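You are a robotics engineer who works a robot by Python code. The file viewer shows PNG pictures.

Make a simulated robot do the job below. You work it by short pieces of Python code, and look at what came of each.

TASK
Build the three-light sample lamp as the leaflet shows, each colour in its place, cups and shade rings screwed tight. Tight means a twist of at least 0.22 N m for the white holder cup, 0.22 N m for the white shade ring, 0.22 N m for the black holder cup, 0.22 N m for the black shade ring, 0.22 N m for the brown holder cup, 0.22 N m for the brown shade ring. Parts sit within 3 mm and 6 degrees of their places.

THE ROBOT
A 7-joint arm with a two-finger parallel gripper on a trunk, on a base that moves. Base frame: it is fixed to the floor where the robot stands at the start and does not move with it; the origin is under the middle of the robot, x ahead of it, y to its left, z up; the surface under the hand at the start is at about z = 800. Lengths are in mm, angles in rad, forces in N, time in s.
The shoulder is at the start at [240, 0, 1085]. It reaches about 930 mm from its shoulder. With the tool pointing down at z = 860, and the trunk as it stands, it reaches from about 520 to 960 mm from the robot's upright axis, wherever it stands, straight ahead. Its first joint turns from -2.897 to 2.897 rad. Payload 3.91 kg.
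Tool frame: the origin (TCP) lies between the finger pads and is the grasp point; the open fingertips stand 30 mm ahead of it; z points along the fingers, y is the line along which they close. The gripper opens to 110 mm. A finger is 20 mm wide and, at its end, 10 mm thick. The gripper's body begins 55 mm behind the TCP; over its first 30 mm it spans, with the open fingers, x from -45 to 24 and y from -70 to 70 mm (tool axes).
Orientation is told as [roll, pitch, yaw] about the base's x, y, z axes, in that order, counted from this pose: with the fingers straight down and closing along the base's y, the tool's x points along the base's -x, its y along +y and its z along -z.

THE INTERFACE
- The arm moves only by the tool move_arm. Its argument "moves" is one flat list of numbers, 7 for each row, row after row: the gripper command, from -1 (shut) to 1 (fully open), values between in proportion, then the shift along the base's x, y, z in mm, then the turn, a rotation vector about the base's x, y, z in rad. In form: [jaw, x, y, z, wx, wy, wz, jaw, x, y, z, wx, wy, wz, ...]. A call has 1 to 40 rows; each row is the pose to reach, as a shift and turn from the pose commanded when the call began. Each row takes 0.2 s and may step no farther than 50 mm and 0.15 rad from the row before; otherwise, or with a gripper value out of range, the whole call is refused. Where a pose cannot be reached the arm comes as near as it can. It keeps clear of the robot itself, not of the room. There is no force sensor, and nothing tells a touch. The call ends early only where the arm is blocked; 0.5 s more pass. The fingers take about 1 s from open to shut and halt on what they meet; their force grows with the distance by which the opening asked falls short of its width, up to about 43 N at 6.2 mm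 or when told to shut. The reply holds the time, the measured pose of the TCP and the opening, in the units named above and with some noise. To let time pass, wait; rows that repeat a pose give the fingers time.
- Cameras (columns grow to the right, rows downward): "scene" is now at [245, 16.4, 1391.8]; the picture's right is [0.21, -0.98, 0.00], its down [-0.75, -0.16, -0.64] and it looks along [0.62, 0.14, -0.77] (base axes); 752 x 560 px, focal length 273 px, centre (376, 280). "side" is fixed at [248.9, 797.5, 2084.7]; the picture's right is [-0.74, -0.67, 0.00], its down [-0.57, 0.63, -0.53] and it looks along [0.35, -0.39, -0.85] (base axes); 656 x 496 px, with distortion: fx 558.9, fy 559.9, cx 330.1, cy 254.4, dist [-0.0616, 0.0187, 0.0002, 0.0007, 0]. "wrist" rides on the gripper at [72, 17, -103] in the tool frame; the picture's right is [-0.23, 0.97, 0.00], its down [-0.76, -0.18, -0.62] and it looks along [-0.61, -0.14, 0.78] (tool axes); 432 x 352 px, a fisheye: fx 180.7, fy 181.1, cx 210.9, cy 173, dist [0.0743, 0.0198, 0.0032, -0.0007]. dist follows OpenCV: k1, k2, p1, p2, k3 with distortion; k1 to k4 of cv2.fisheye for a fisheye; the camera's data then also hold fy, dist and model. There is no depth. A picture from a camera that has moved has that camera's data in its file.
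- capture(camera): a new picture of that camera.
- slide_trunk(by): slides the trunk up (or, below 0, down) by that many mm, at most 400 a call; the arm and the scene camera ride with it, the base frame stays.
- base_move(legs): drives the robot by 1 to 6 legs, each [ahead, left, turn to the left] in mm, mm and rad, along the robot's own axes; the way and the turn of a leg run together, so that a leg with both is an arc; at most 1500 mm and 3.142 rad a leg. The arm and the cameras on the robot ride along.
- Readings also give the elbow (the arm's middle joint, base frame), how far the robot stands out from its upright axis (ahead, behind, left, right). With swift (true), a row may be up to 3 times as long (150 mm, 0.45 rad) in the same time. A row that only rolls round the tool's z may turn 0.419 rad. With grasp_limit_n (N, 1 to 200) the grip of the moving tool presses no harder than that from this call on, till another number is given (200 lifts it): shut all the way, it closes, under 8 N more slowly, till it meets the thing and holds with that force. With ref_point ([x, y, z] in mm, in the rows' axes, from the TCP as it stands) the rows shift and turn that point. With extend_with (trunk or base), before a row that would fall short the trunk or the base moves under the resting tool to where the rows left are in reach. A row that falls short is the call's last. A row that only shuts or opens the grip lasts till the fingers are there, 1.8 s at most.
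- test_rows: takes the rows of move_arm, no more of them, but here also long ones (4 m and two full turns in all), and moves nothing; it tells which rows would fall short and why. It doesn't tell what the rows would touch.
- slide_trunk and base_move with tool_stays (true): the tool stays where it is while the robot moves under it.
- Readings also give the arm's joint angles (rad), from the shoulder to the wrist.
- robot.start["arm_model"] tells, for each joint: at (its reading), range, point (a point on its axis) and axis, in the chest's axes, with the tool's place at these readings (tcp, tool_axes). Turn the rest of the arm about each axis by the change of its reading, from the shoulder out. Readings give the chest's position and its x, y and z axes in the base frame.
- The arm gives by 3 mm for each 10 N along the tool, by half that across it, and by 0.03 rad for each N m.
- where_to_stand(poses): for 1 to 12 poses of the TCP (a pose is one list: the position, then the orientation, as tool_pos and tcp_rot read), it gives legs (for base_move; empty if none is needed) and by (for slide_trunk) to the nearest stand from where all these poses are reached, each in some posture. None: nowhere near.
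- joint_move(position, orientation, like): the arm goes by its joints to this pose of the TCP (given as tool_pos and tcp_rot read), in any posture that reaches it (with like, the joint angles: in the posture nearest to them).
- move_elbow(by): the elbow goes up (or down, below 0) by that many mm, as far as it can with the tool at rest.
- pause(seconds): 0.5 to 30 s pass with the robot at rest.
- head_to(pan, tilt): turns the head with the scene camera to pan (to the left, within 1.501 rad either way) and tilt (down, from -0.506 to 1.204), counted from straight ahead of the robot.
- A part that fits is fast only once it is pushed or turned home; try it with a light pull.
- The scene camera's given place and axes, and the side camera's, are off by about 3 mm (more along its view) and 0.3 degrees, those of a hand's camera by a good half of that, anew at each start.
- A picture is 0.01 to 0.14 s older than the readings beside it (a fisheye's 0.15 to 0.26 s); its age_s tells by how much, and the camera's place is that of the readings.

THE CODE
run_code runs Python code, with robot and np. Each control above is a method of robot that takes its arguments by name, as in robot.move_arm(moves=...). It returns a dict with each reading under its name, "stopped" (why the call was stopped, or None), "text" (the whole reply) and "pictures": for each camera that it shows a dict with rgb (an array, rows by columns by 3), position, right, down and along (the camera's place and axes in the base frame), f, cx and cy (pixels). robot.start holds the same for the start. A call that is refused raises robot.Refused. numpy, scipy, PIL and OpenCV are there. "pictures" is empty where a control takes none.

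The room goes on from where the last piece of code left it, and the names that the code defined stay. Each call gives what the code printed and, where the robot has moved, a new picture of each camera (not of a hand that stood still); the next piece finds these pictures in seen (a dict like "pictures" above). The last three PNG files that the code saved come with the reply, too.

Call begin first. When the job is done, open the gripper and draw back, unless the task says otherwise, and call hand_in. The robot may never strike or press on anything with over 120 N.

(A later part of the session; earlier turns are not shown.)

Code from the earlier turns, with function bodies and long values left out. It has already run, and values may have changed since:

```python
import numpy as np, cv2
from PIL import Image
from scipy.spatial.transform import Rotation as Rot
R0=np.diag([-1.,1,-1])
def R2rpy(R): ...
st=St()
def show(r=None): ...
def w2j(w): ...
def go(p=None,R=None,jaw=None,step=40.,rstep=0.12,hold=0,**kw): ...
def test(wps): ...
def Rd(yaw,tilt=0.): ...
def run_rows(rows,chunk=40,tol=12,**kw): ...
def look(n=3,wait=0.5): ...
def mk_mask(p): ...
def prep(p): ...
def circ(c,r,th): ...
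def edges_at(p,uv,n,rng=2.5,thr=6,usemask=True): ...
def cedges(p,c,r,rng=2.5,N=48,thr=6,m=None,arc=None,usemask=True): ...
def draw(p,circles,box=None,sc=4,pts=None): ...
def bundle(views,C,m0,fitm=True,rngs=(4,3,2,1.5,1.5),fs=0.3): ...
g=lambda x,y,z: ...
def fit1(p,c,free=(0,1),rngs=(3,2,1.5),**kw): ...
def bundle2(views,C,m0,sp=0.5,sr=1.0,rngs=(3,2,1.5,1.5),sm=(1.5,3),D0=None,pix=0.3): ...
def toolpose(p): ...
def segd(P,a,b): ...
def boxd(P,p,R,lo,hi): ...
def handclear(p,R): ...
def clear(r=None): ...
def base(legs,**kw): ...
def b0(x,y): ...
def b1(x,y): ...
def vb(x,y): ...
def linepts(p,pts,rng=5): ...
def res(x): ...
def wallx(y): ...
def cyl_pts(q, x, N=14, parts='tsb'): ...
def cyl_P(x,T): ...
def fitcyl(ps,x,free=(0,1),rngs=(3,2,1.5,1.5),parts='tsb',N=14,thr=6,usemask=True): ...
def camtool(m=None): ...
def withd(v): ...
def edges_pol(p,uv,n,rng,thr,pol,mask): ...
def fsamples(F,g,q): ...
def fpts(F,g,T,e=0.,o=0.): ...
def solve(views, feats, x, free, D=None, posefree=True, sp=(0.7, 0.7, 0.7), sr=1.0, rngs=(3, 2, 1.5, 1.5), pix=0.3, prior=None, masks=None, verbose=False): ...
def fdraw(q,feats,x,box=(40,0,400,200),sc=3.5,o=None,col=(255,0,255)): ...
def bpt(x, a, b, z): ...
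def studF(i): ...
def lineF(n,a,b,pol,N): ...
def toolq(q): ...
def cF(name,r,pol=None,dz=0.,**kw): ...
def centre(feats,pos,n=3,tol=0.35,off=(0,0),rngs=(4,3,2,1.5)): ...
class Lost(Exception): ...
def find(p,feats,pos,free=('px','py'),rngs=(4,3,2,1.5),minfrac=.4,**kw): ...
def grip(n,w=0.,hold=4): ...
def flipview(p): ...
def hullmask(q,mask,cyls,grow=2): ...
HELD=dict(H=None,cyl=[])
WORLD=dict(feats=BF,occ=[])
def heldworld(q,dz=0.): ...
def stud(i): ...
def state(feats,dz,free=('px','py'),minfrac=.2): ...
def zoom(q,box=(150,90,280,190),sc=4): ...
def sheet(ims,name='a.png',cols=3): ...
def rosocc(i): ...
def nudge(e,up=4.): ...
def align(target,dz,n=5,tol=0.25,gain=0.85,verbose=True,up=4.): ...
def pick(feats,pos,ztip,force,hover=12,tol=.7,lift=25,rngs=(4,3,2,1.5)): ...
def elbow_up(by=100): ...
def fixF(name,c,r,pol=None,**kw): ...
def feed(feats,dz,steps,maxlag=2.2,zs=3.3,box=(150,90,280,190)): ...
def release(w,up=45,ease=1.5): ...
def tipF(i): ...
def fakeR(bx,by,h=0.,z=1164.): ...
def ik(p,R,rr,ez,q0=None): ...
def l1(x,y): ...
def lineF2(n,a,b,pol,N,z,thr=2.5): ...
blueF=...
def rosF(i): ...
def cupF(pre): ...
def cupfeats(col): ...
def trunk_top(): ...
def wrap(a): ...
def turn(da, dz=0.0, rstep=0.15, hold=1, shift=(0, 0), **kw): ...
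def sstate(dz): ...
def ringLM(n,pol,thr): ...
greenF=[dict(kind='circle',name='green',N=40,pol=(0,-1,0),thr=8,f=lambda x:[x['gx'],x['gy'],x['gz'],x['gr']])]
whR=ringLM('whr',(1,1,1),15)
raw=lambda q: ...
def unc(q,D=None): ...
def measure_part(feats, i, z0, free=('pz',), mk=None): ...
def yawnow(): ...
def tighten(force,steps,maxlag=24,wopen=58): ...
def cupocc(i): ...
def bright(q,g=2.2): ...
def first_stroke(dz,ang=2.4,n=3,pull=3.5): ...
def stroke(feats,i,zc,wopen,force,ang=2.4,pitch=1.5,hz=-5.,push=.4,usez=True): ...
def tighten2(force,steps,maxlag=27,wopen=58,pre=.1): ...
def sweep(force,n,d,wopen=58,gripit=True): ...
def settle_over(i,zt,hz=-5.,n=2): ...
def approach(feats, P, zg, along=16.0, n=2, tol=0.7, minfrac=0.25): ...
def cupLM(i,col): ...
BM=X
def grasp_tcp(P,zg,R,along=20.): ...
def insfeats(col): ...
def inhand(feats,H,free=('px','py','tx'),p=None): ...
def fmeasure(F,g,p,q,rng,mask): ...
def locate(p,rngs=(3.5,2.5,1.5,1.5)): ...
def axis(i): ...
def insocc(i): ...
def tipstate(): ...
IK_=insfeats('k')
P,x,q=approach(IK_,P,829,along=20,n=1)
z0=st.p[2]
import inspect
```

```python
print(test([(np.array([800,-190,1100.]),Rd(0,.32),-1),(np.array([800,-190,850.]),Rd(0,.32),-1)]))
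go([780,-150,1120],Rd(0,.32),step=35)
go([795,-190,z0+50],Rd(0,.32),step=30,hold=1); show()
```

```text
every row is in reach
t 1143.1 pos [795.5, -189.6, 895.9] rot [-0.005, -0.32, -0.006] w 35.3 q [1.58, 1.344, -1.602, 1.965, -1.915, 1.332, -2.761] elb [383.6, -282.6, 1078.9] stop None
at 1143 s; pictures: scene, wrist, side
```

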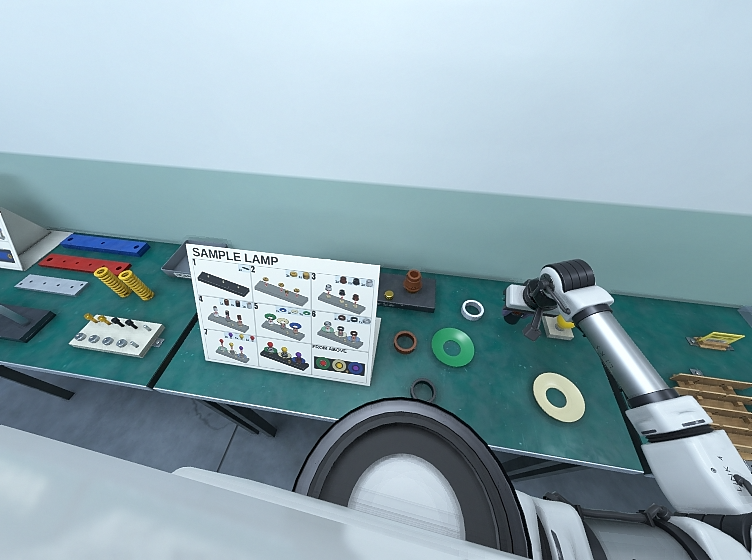

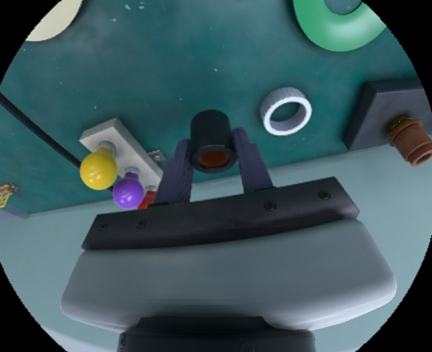

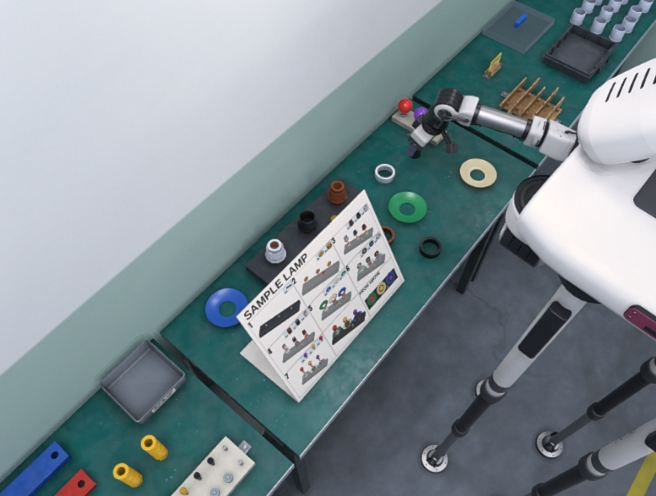

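```python
go([795,-190,z0+12],step=15,hold=1); show()
go([795,-190,z0+3],step=4,hold=1); show()
go([795,-190,z0-0.5],step=2,hold=2); show()
p1=look(); 
c=st.p+20*st.R[:,2]; print(c)
run_rows([(st.p,st.R,w2j(56))]*3); p2=look()
go(st.p-45*st.R[:,2],step=15,hold=1); p3=look()
sheet([zoom(p_,(130,60,300,210),3) for p_ in(p1,p2,p3)])
```

```text
t 1144.2 pos [794.7, -187.3, 858.2] rot [-0.005, -0.32, -0.006] w 35.3 q [1.587, 1.3, -1.665, 1.944, -1.976, 1.286, -2.77] elb [378.3, -279.3, 1057.8] stop None
t 1145.1 pos [794.5, -188.4, 850.6] rot [-0.005, -0.318, -0.006] w 35.3 q [1.587, 1.292, -1.679, 1.937, -1.986, 1.274, -2.772] elb [377.8, -278.1, 1052.4] stop None
t 1146.0 pos [796.4, -188.6, 847.9] rot [-0.004, -0.321, -0.006] w 35.3 q [1.587, 1.288, -1.682, 1.934, -1.991, 1.269, -2.773] elb [380.5, -277.3, 1052.6] stop None
[ 801.291 -190.     828.329]
at 1150 s; pictures: scene, wrist, side, a.png
```

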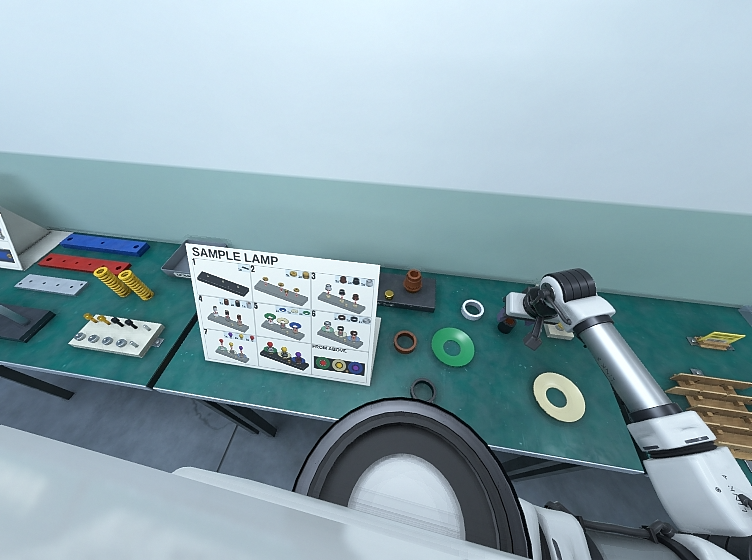

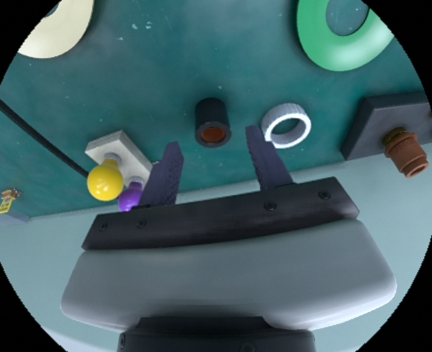

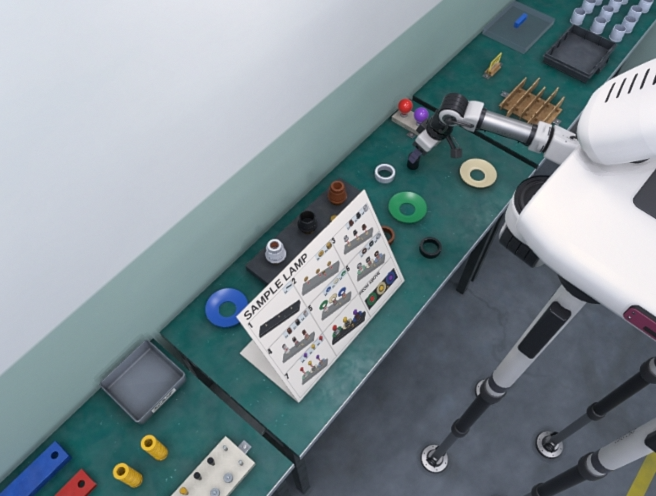

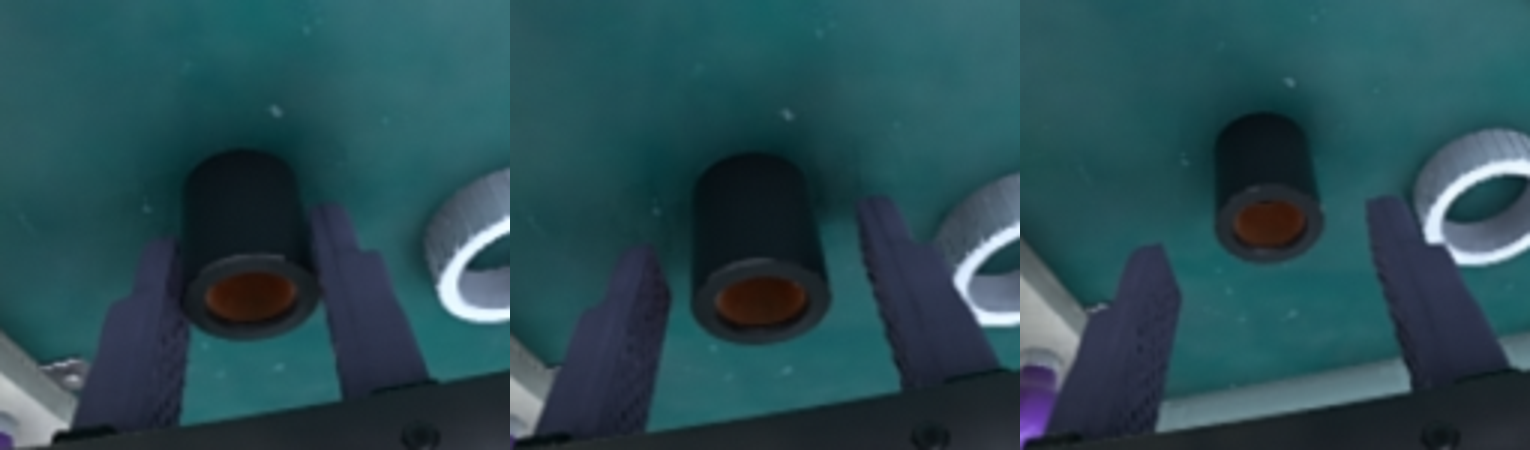

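```python
go([800,-190,905],Rd(0),step=15,hold=1); show()
elbow_up(200); show()
P,x,q=find(look(),IK_,[c[0],c[1],840.1],rngs=(6,4,3,2,1.5)); print(P,solve.info)
H,x,q=pick(IK_,P,830.5,25,hover=10,lift=30)
x,qq=inhand(IK_,H)
Image.fromarray(fdraw(qq,IK_,x,box=(130,60,300,210),sc=5)).save('a.png')
```

```text
t 1150.8 pos [798.6, -189.8, 904.6] rot [0.0, -0.002, 0.002] w 56.3 q [1.391, 1.449, -1.597, 1.756, -1.696, 1.569, -2.796] elb [448.9, -280.5, 1113.5] stop None
elbow [497.8, -230.3, 1308.8] None
t 1152.5 pos [798.8, -189.6, 904.1] rot [0.0, -0.003, 0.002] w 56.3 q [1.192, 2.051, -2.187, 1.756, -1.11, 0.941, -2.904] elb [497.8, -230.3, 1308.8] stop None
[ 798.901 -189.752  840.1  ] {'ii': (30, 0.29), 'io': (24, 0.28), 'ib': (16, 0.22)}
part [ 799.553 -188.617  840.1  ] tip [ 798.747 -188.906  849.601] err [ 0.806  0.289 -9.501] {'ii': (30, 0.34), 'io': (24, 0.39), 'ib': (16, 0.17)}
part [ 799.973 -189.427  840.1  ] tip [ 799.336 -189.589  848.41 ] err [ 0.637  0.161 -8.31 ] {'ii': (29, 0.38), 'io': (24, 0.34), 'ib': (16, 0.16)}
before grip [ -0.241   1.171 -19.615] tip 829.717222264998 831.6
t 1159.2 pos [799.9, -191.3, 861.7] rot [-0.001, -0.003, 0.002] w 35.0 q [1.227, 1.888, -2.126, 1.731, -1.297, 0.995, -2.829] elb [496.7, -251.1, 1255.8] stop None
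('px', 'py', 'pz') [  1.316   0.251 -22.054] {'ii': (22, 0.6), 'io': (15, 0.15), 'ib': (16, 0.06)}
('px', 'py') [  0.28    0.294 -19.615] {'ii': (20, 0.44), 'io': (15, 0.78), 'ib': (16, 0.14)}
{'px': -0.52, 'py': 0.46, 'pz': -19.62, 'tx': 0.99, 'dr': 0.0} {'ii': (23, 0.71), 'io': (15, 0.08), 'ib': (16, 0.07)}
at 1161 s; pictures: scene, wrist, side, a.png
```

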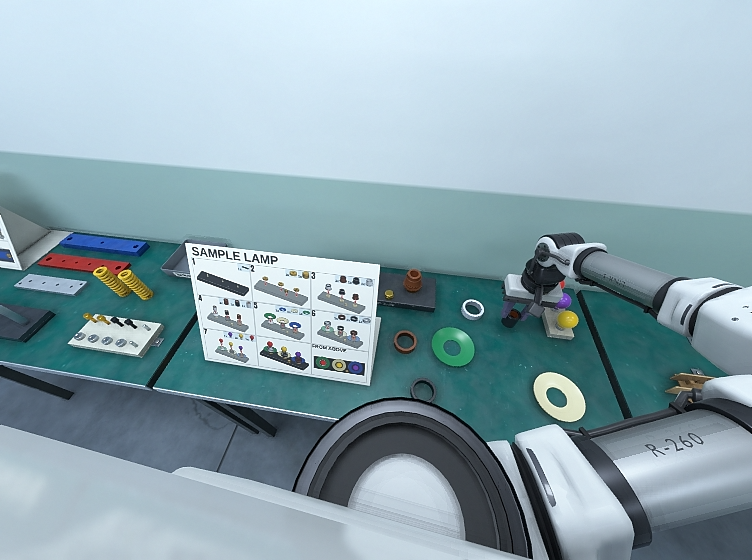

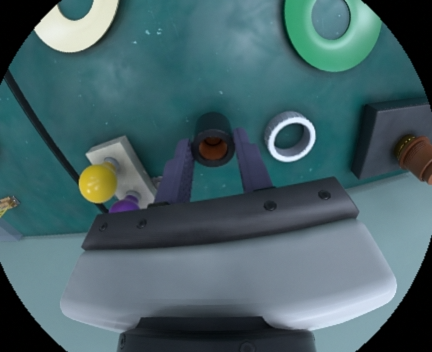

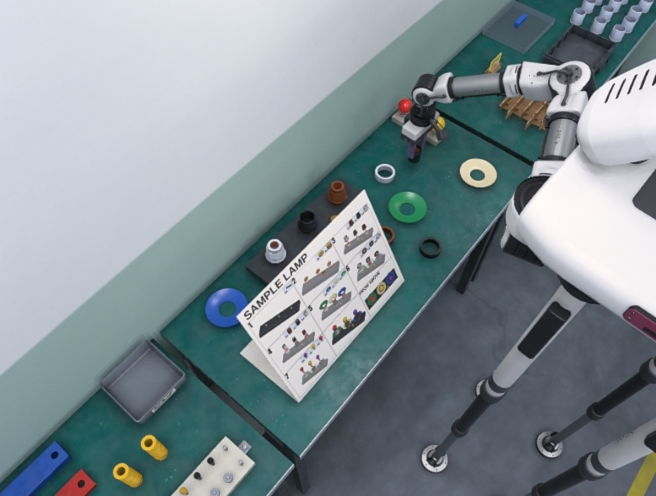

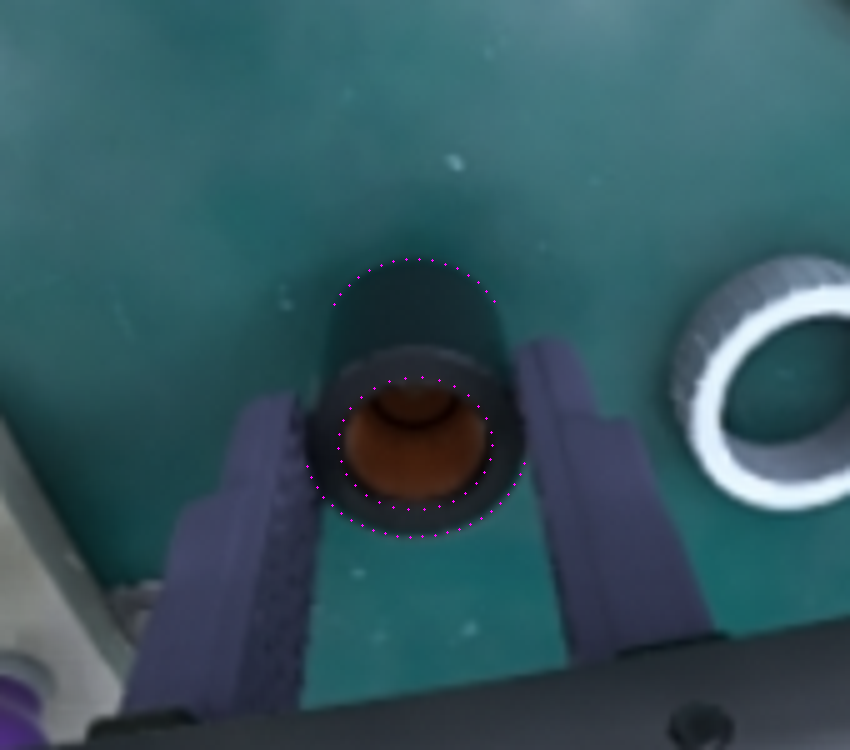

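```python
x,qq=inhand(IK_,[0.3,.3,-20.8])
H=np.array([x['px']+x['tx'],x['py'],-20.8]); HELD.update(H=H,cyl=[(0,-40,18,18)]); print(H)
go([800,-190,975],step=25); go([865,60,975],step=35); show(); print(clear())
a=axis(2); print(a)
go([a[0]-H[0],a[1]-H[1],975],step=30,hold=1); show(); print(clear())
go([st.p[0],st.p[1],879+60.8+5],step=12,hold=1)
q,W,e=align(axis(2),-40)
print(clear())
Image.fromarray(zoom(q,(130,60,300,210),5)).save('a.png')
```

```text
{'px': 0.41, 'py': 0.39, 'pz': -20.8, 'tx': 0.46, 'dr': 0.0} {'ii': (22, 0.63), 'io': (15, 0.12), 'ib': (16, 0.06)}
[  0.869   0.386 -20.8  ]
t 1165.1 pos [863.7, 60.5, 973.4] rot [-0.001, -0.002, 0.002] w 35.0 q [0.869, 1.843, -1.744, 1.785, -1.337, 1.353, -2.295] elb [603.8, -181.4, 1249.1] stop None
{'upper': 281, 'fore': 135, 'hand': (58, 39), 'elbwall': 302}
[866.483 199.68  879.   ]
t 1166.7 pos [864.0, 197.9, 973.3] rot [0.0, -0.003, 0.002] w 35.0 q [0.569, 1.831, -1.745, 1.716, -1.333, 1.365, -2.063] elb [664.6, -98.2, 1246.8] stop None
{'upper': 225, 'fore': 96, 'hand': (37, 34), 'elbwall': 235}
 held [864.61  199.716 883.504] err [ 1.873 -0.036] rpy [-2.1  1.9 -0.3] sd [0.197 0.173 0.089] {'foot': (29, 0.28), 'footR': (9, 0.16), 'knob': (24, 0.27), 'front': (60, 0.18), 'back': (21, 0.29), 'right': (9, 0.26), 'left': (12, 0.27), 'blue': (19, 0.13), 'bluei': (14, 0.05), 'whr': (30, 0.16), 'whri': (30, 0.2), 'green': (19, 0.21)}
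 held [866.203 199.731 882.872] err [ 0.28  -0.051] rpy [-1.6  1.  -0.1] sd [0.199 0.167 0.091] 
 held [867.002 199.69  882.504] err [-0.519 -0.01 ] rpy [-1.8  0.8 -0.5] sd [0.201 0.177 0.094] 
 held [866.011 199.468 882.746] err [0.472 0.212] rpy [-1.4 -0.6 -0.2] sd [0.2   0.168 0.093] 
 held [865.958 200.427 883.26 ] err [ 0.525 -0.747] rpy [-1.7  2.3 -0.3] sd [0.198 0.174 0.09 ] 
 held [866.622 199.676 883.383] err [-0.139  0.004] rpy [-2.1  1.9 -0.3] sd [0.198 0.17  0.091] 
{'upper': 215, 'fore': 77, 'hand': (40, 31), 'elbwall': 230}
at 1175 s; pictures: scene, wrist, side, a.png
```

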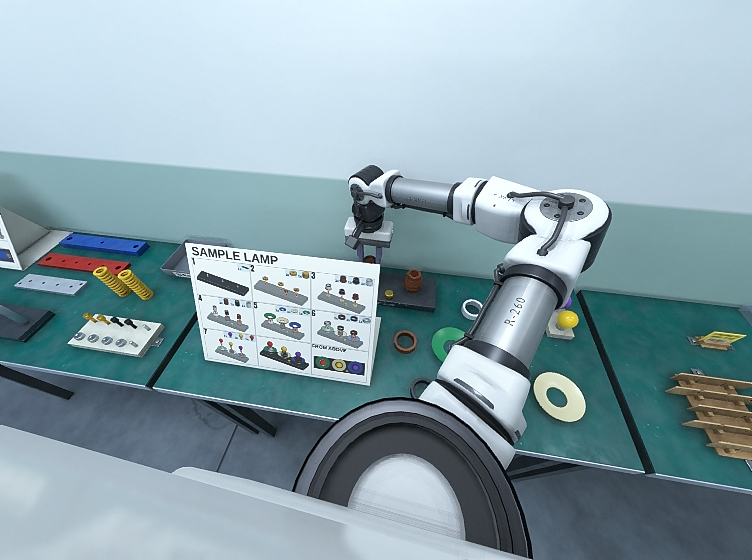

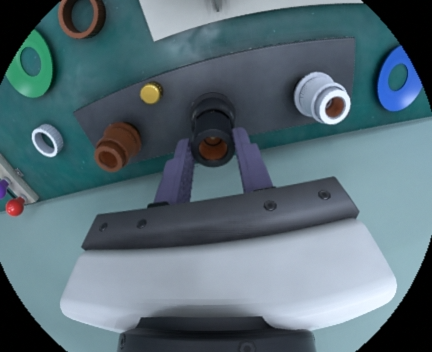

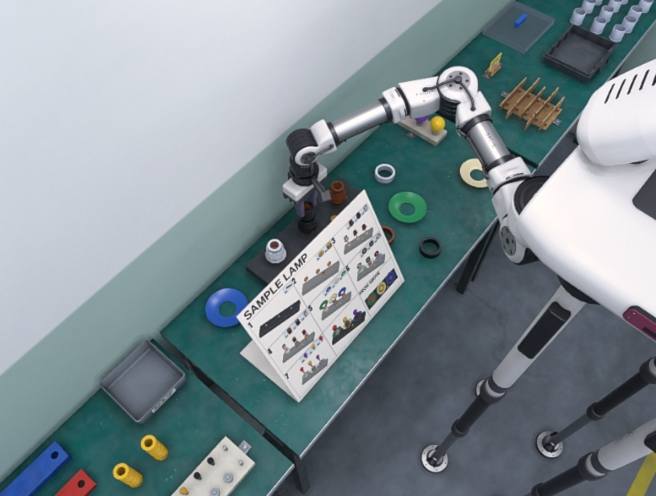

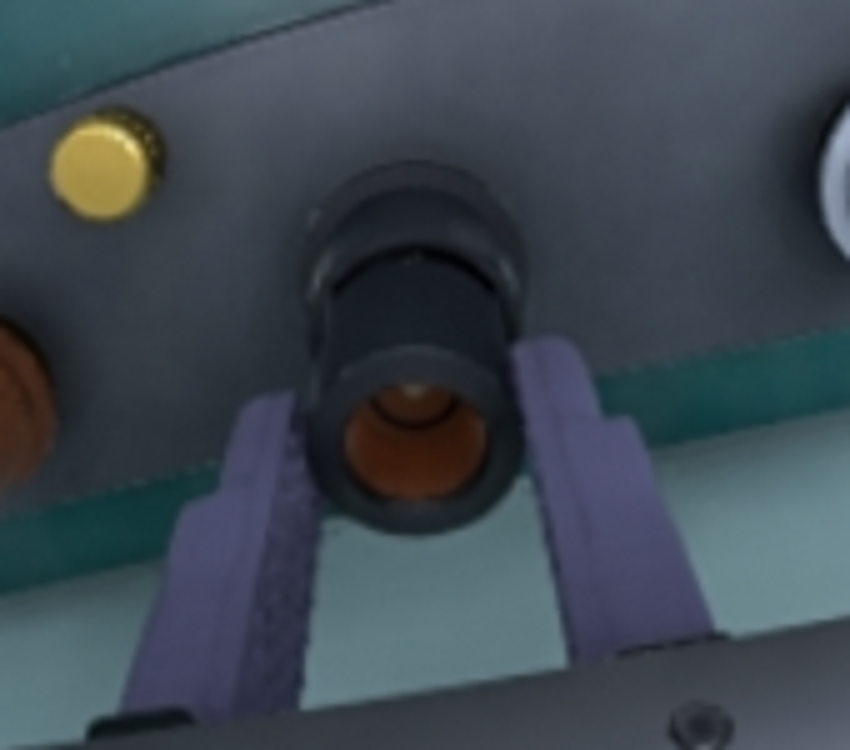

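```python
q,W,lag=feed(IK_,-40,[4,3,4,7,7,5,2,2,2],box=(130,60,300,210),zs=3)
```

```text
held [866.669 199.662 883.382] lag [-1.94   0.647 -0.616] dH [-0.506 -0.231  0.   ] rpy [-2.1  1.8 -0.4] w 35.0
held [866.594 199.645 879.525] lag [-2.099  0.622 -0.474] dH [-0.583 -0.005  0.   ] rpy [-2.   0.4 -0.2] w 35.0
held [866.586 199.596 876.858] lag [-2.123  0.552 -0.141] dH [-0.701  0.052  0.   ] rpy [-1.6  0.2 -0.4] w 35.0
held [866.52  199.733 871.714] lag [-2.184  0.71  -1.285] dH [-0.233 -0.109  0.   ] rpy [-2.   0.3 -0.5] w 35.0
held [866.635 199.36  865.037] lag [-2.06   0.343 -0.962] dH [-0.351 -0.083  0.   ] rpy [-2.1  0.4 -0.6] w 35.0
held [865.631 199.933 858.133] lag [-3.044  0.918 -0.866] dH [-0.416 -0.272  0.   ] rpy [-2.1  0.7 -0.5] w 35.0
held [866.58  200.216 853.271] lag [-2.088  1.162 -0.728] dH [-0.524 -0.214  0.   ] rpy [-1.5  0.9 -0.2] w 35.0
held [866.692 200.222 851.189] lag [-1.862  1.184 -0.809] dH [-0.478 -0.205  0.   ] rpy [-1.7  2.7 -0.6] w 35.0
held [866.717 200.187 850.749] lag [-1.842  1.139  0.752] dH [-0.513 -0.249  0.   ] rpy [-1.6  2.7 -0.5] w 35.0
held [866.716 200.2   850.79 ] lag [-1.879  1.151  2.793] dH [-0.448 -0.127  0.   ] rpy [-1.5  2.1 -0.5] w 35.0
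  resistance 3.4
at 1186 s; pictures: scene, wrist, side, a.png
```

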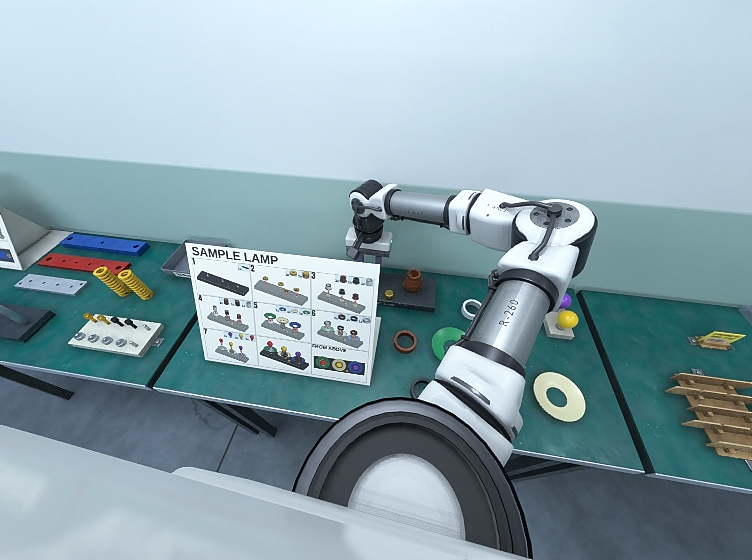

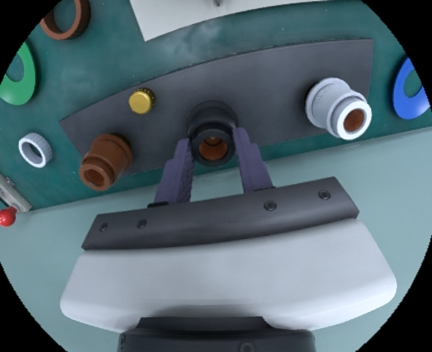

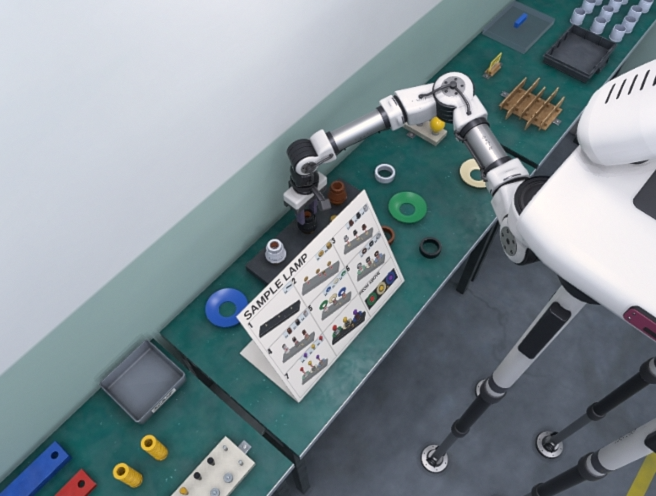

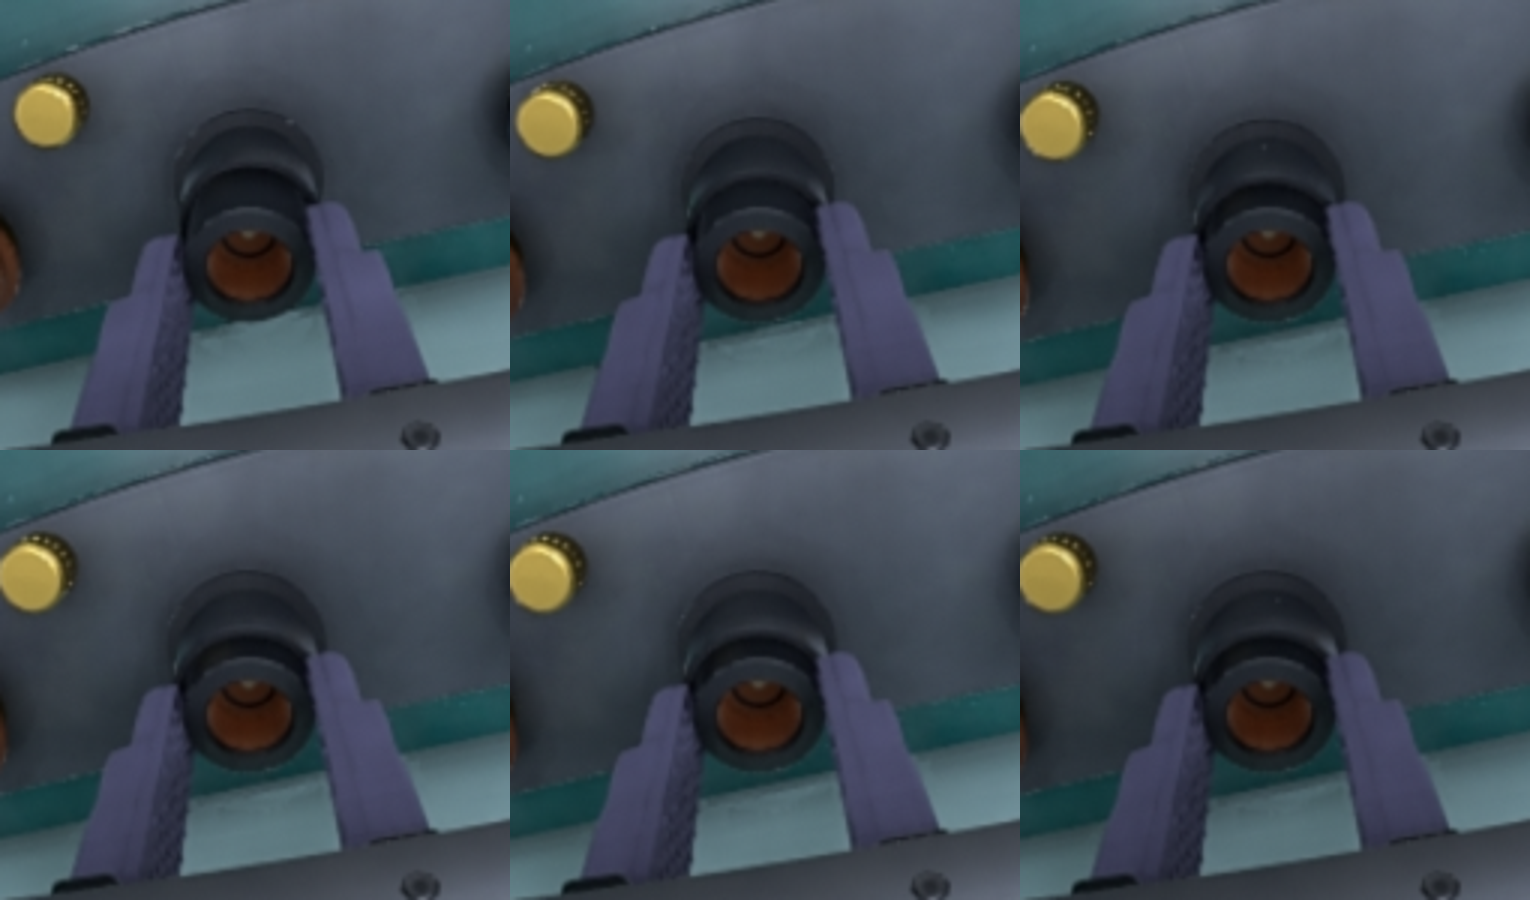

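```python
release(54,up=55,ease=3.8)
WORLD['feats']=[F for F in WORLD['feats'] if F['name']!='c2i']; WORLD['occ']=[insocc(3),insocc(2),insocc(1)]
p=look(4); q=locate(p)
x,_,_=solve([q],IK_[:2],dict(px=axis(2)[0],py=axis(2)[1],pz=890.5,dr=0.),['px','py'],posefree=False); print(x,solve.info)
Image.fromarray(fdraw(q,IK_[:2],x,box=(60,40,380,200),sc=4)).save('a.png')
print(greenF,blueF,whR)
```

```text
{'px': np.float64(866.2770468105664), 'py': np.float64(199.58230732251226), 'pz': 890.5, 'dr': 0.0} {'ii': (29, 0.26), 'io': (11, 0.18)}
[{'kind': 'circle', 'name': 'green', 'N': 40, 'pol': (0, -1, 0), 'thr': 8, 'f': <function <lambda> at 0x7fc4e62c2840>}] [{'kind': 'circle', 'name': 'blue', 'N': 40, 'pol': (-0.2, 0, -1), 'thr': 10, 'f': <function <lambda> at 0x7fc4e5fae8e0>}, {'kind': 'circle', 'name': 'bluei', 'N': 24, 'pol': (0.2, 0, 1), 'thr': 10, 'f': <function <lambda> at 0x7fc4e5faeac0>}] [{'kind': 'circle', 'name': 'whr', 'N': 30, 'pol': [-1, -1, -1], 'thr': 15, 'maxr': 2, 'f': <function ringLM.<locals>.<lambda> at 0x7fc4e6023240>}, {'kind': 'circle', 'name': 'whri', 'N': 30, 'pol': (1, 1, 1), 'thr': 15, 'maxr': 2, 'f': <function ringLM.<locals>.<lambda> at 0x7fc4e6022980>}]
at 1190 s; pictures: scene, wrist, side, a.png
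```

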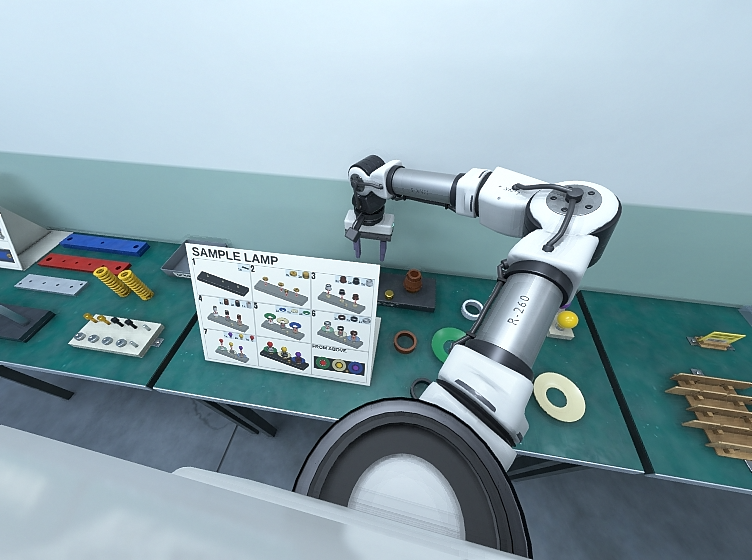

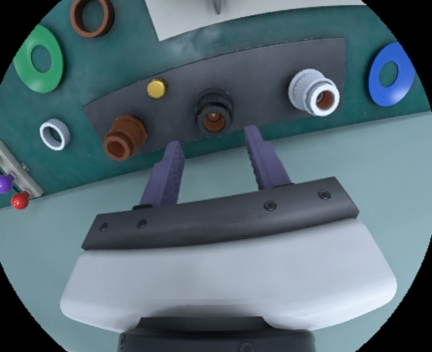

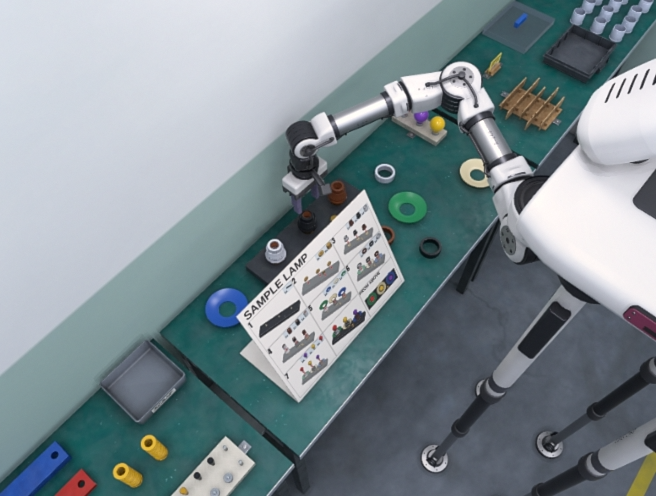

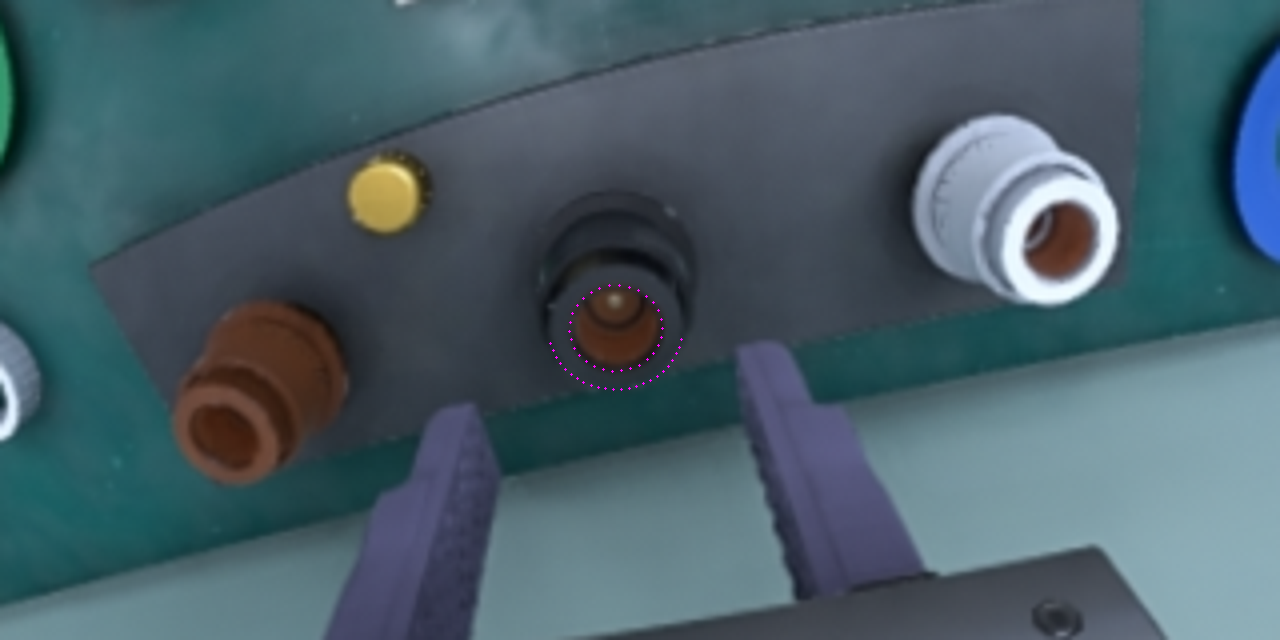

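```python
print(greenF[0]['f'](BM), blueF[0]['f'](BM), blueF[1]['f'](BM))
go([866,199,980]); go([865,40,980],jaw=1,step=35); go([760,-50,960],step=35,hold=1); show(); print(clear())
V=[look(3)]
for p_,R_ in [([712,-50,900],Rd(0)),([712,-50,860],Rd(0)),([790,-50,860],Rd(0)),([740,-110,870],Rd(0))]:
    print(handclear(np.array(p_),R_)); go(p_,R_,step=25,hold=1); V.append(look(3)); show(); print(clear())
sheet([v['rgb'] for v in V])
```

```text
[np.float64(712.4737349434757), np.float64(-49.05100915670092), np.float64(811.028981015247), np.float64(54.010977729023146)] [np.float64(861.485711541031), np.float64(506.7157713307228), np.float64(810.5089512436844), np.float64(54.27953243023415)] [np.float64(861.485711541031), np.float64(506.7157713307228), np.float64(799.9635153961437), np.float64(22.71762300662958)]
t 1193.3 pos [758.7, -49.7, 958.7] rot [0.001, 0.0, 0.0] w 109.9 q [1.293, 1.869, -1.733, 2.103, -1.388, 1.283, -2.402] elb [479.0, -257.0, 1258.7] stop None
{'upper': 307, 'fore': 163, 'hand': (127, 148), 'elbwall': 429}
(125, 195)
t 1195.6 pos [710.3, -47.6, 899.5] rot [0.0, 0.0, -0.004] w 109.9 q [1.358, 1.819, -1.861, 2.244, -1.55, 1.192, -2.313] elb [458.0, -270.7, 1236.9] stop None
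{'upper': 307, 'fore': 143, 'hand': (122, 197), 'elbwall': 451}
(125, 195)
t 1196.8 pos [710.9, -49.7, 858.6] rot [0.0, 0.0, -0.004] w 109.9 q [1.325, 1.761, -1.957, 2.218, -1.649, 1.15, -2.286] elb [469.4, -273.4, 1215.6] stop None
{'upper': 307, 'fore': 139, 'hand': (125, 196), 'elbwall': 440}
(144, 117)
t 1198.5 pos [789.3, -50.5, 859.5] rot [0.0, 0.0, -0.004] w 109.9 q [1.169, 1.723, -1.929, 1.967, -1.564, 1.183, -2.389] elb [522.6, -253.2, 1201.3] stop None
{'upper': 303, 'fore': 151, 'hand': (144, 118), 'elbwall': 387}
(187, 170)
t 1200.4 pos [737.3, -108.0, 869.4] rot [0.0, 0.0, -0.004] w 109.9 q [1.375, 1.772, -1.936, 2.072, -1.562, 1.157, -2.501] elb [452.4, -274.9, 1218.3] stop None
{'upper': 307, 'fore': 200, 'hand': (184, 172), 'elbwall': 458}
at 1200 s; pictures: scene, wrist, side, a.png
```

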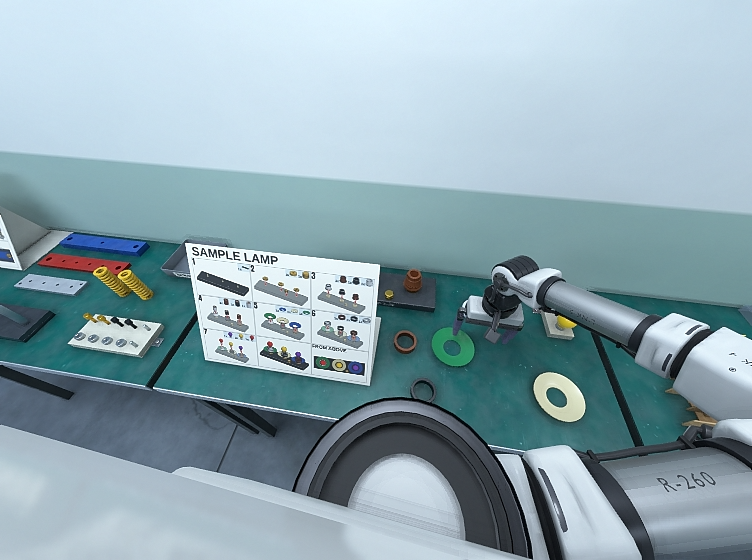

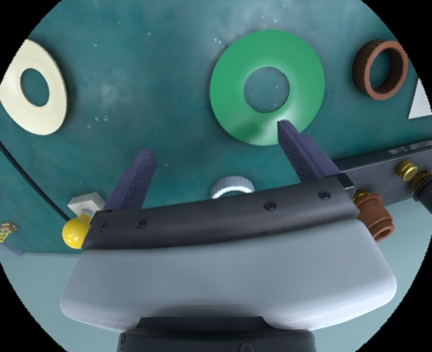

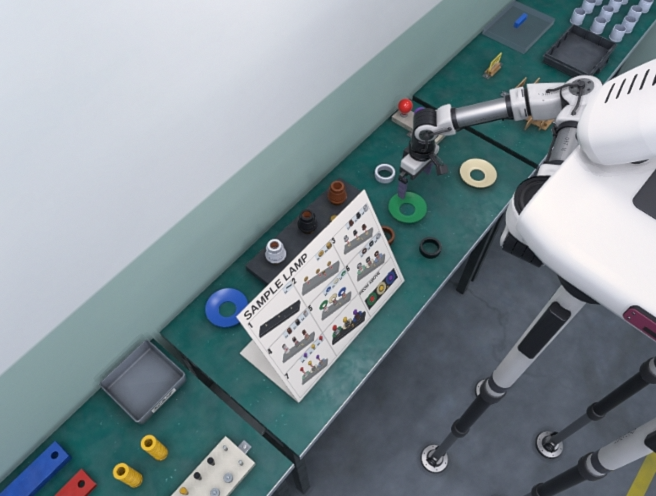

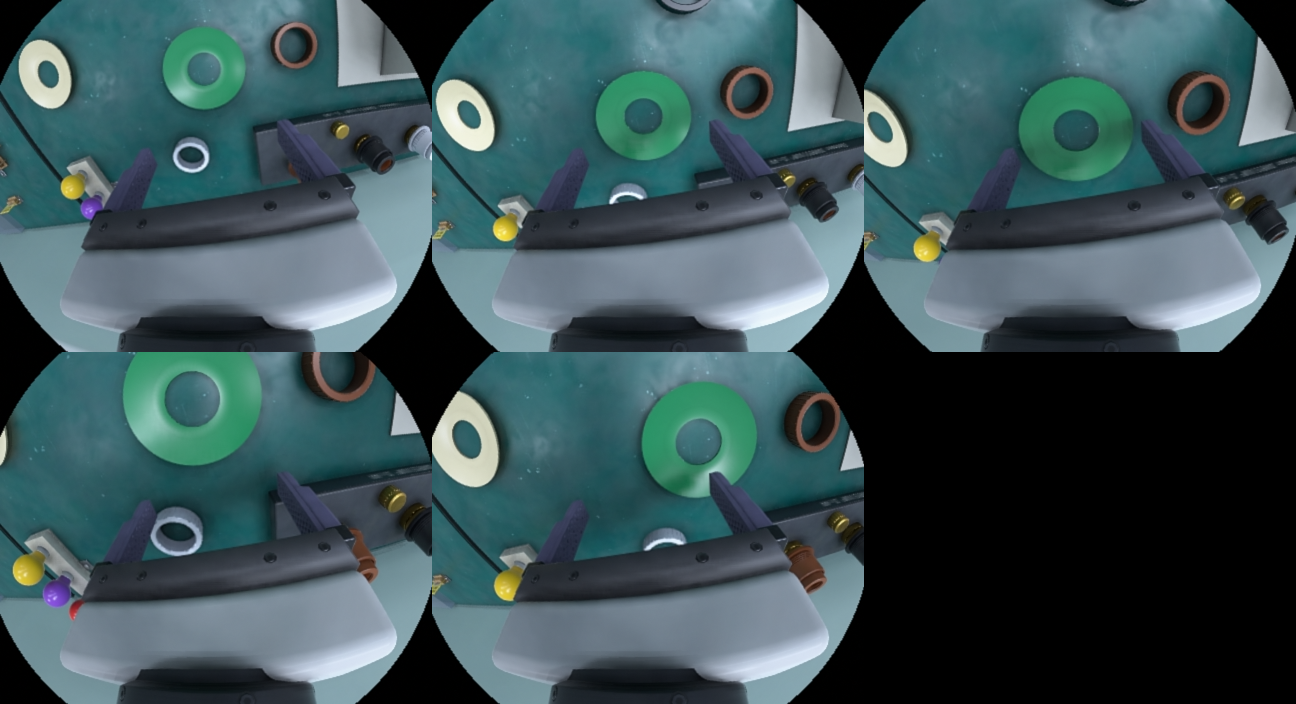

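```python
gf=[dict(kind='circle',name='rim',N=60,pol=(0,-1,0.3),thr=6,f=lambda x:[x['px'],x['py'],x['z1'],x['r1']]),
    dict(kind='circle',name='hole',N=40,pol=(0,1,-0.3),thr=6,f=lambda x:[x['px'],x['py'],x['z0'],x['r0']])]
x,D,qs=solve(V,gf,dict(px=712.5,py=-49,z1=811,r1=54,z0=800.5,r0=22.6),['px','py','z1','r1','z0','r0'],rngs=(4,3,2,1.5,1.5))
print({k:round(float(v),2) for k,v in x.items()},solve.info,solve.sd[:6]); print(D.round(1))
sheet([fdraw(qs[i],gf,x,box=b,sc=4) for i,b in[(2,(130,60,300,200)),(3,(105,0,275,140)),(4,(180,15,350,155)),(0,(120,0,290,140))]],cols=2)
```

```text
{'px': 712.14, 'py': -49.62, 'z1': 811.92, 'r1': 53.64, 'z0': 801.22, 'r0': 22.5} {'rim': (270, 0.08), 'hole': (200, 0.1)} [0.426 0.328 1.146 0.328 1.211 0.14 ]
[[-0.4  0.7  0.3  0.4  0.2  0. ]
 [ 0.4 -0.7 -0.6 -0.2  0.  -0.1]
 [-0.2  0.8 -0.2  0.5  0.1  0.1]
 [-0.2 -0.4  0.6 -0.2  0.1 -0. ]
 [ 0.4 -0.4 -0.1 -0.3 -0.2 -0.1]]
at 1200 s; pictures: a.png
```

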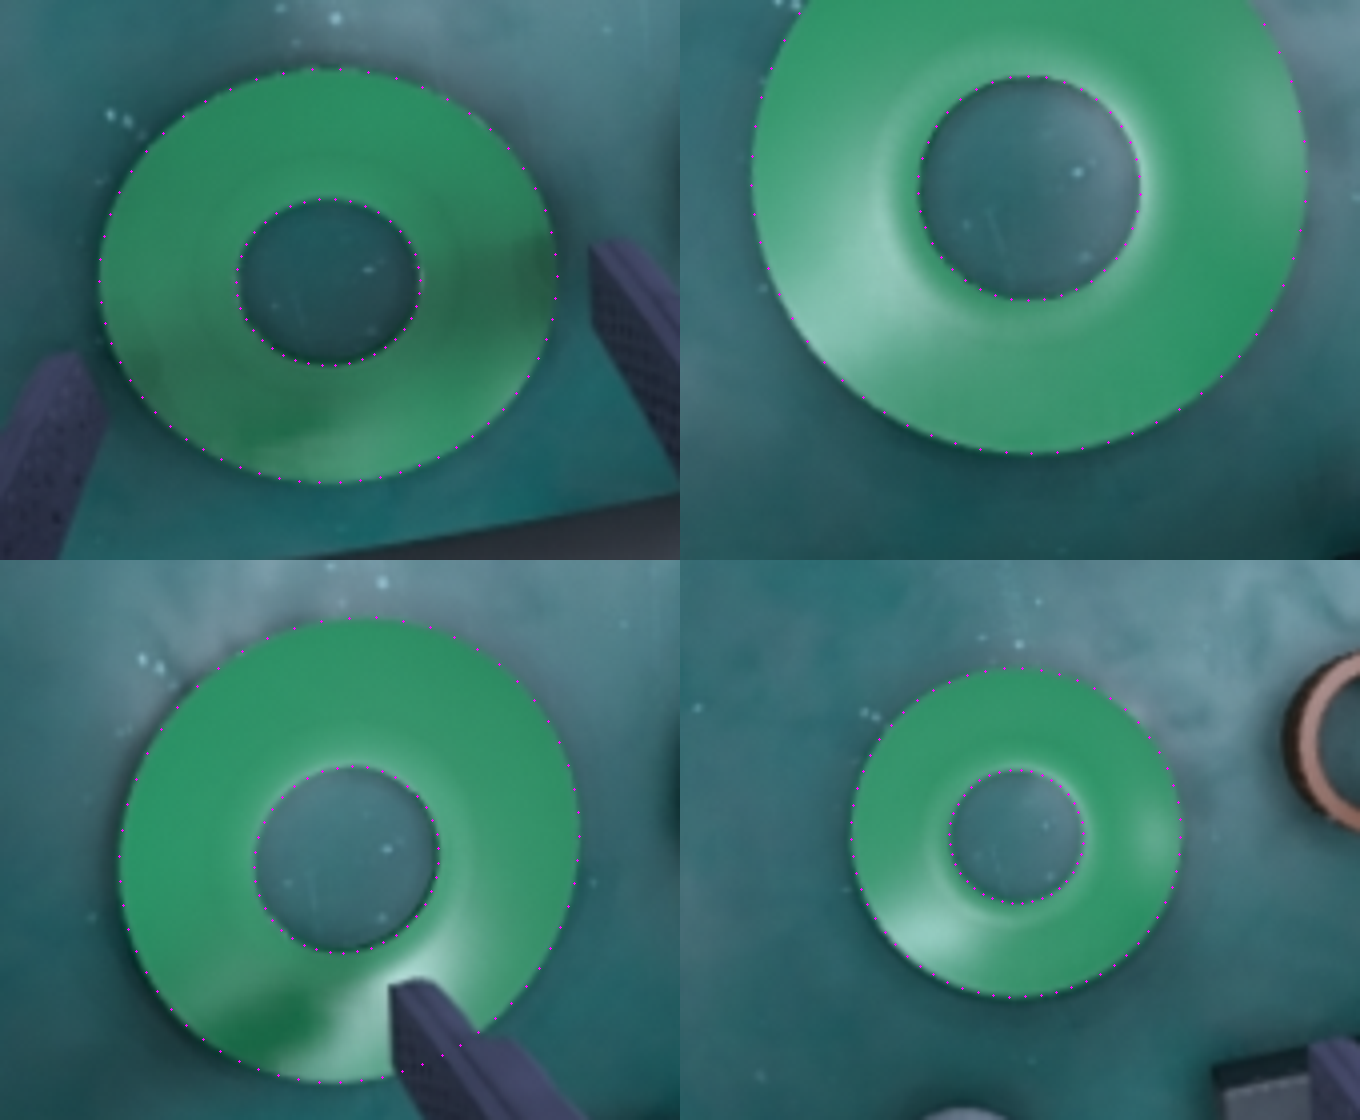

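```python
_fpts0=fpts; _fs0=fsamples
def fpts(F,g,T,e=0.,o=0.):
    if F['kind']=='tc':
        Rm=Rot.from_rotvec([g[6],g[7],0]).as_matrix()
        return g[:3]+circ([0,0,g[4]],g[3]+o,T+e)@Rm.T
    return _fpts0(F,g,T,e,o)
def fsamples(F,g,q):
    if F['kind']=='tc': return _fs0(dict(F,kind='circle'),g,q)
    return _fs0(F,g,q)
def tF(name,r,dz,pol,**kw):
    # circle of a part that may be tilted; ax, ay in degrees
    return dict(kind='tc',name=name,pol=pol,f=lambda x:[x['px'],x['py'],x['pz'],r*(1+x.get('sc',0)*.01),dz,0,np.radians(x.get('ax',0)),np.radians(x.get('ay',0))],**kw)
def shf(pol): 
    pol=np.array(pol,float); return [tF('rim',53.75,0,tuple(pol),N=60,thr=6),tF('hole',22.53,-10.7,tuple(-pol),N=40,thr=6)]
SG=shf((0,-1,.3))
WORLD['feats']=[F for F in WORLD['feats'] if F['name']!='green']
P=np.array([712.1,-49.6,811.5])
go([P[0]-32,P[1],880],step=20,hold=1); go([P[0]-32,P[1],850],step=15,hold=1)
def relshade(feats,P,minfrac=.3):
    p=look(); P,x,q=find(p,feats,P,free=('px','py'),minfrac=minfrac); tp,tR=toolq(q); h=R0@tR.T@(P-tp)
    print('P',P,'h',h,'tip z %.1f'%(tp[2]-30),'read %.1f'%(st.last['tool_pos'][2]-30),'rpy',np.round(R2rpy(tR)*1e3,1),solve.info); return P,h,x,q
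P,h,x,q=relshade(SG,P)
go([st.p[0],st.p[1]+h[1]-.35,833],step=8,hold=1)
P,h,x,q=relshade(SG,P)
Image.fromarray(fdraw(q,SG,x,box=(100,50,330,220),sc=4)).save('a.png')
```

```text
P [712.038 -47.967 811.5  ] h [ 34.207   0.928 -37.608] tip z 819.1 read 819.3 rpy [-1.2  0.1 -3.9] {'rim': (40, 0.13), 'hole': (40, 0.08)}
P [710.872 -48.985 811.5  ] h [ 33.71   -0.159 -19.86 ] tip z 801.4 read 801.5 rpy [ 0.1  1.3 -5. ] {'rim': (33, 0.14), 'hole': (38, 0.09)}
at 1205 s; pictures: scene, wrist, side, a.png
```

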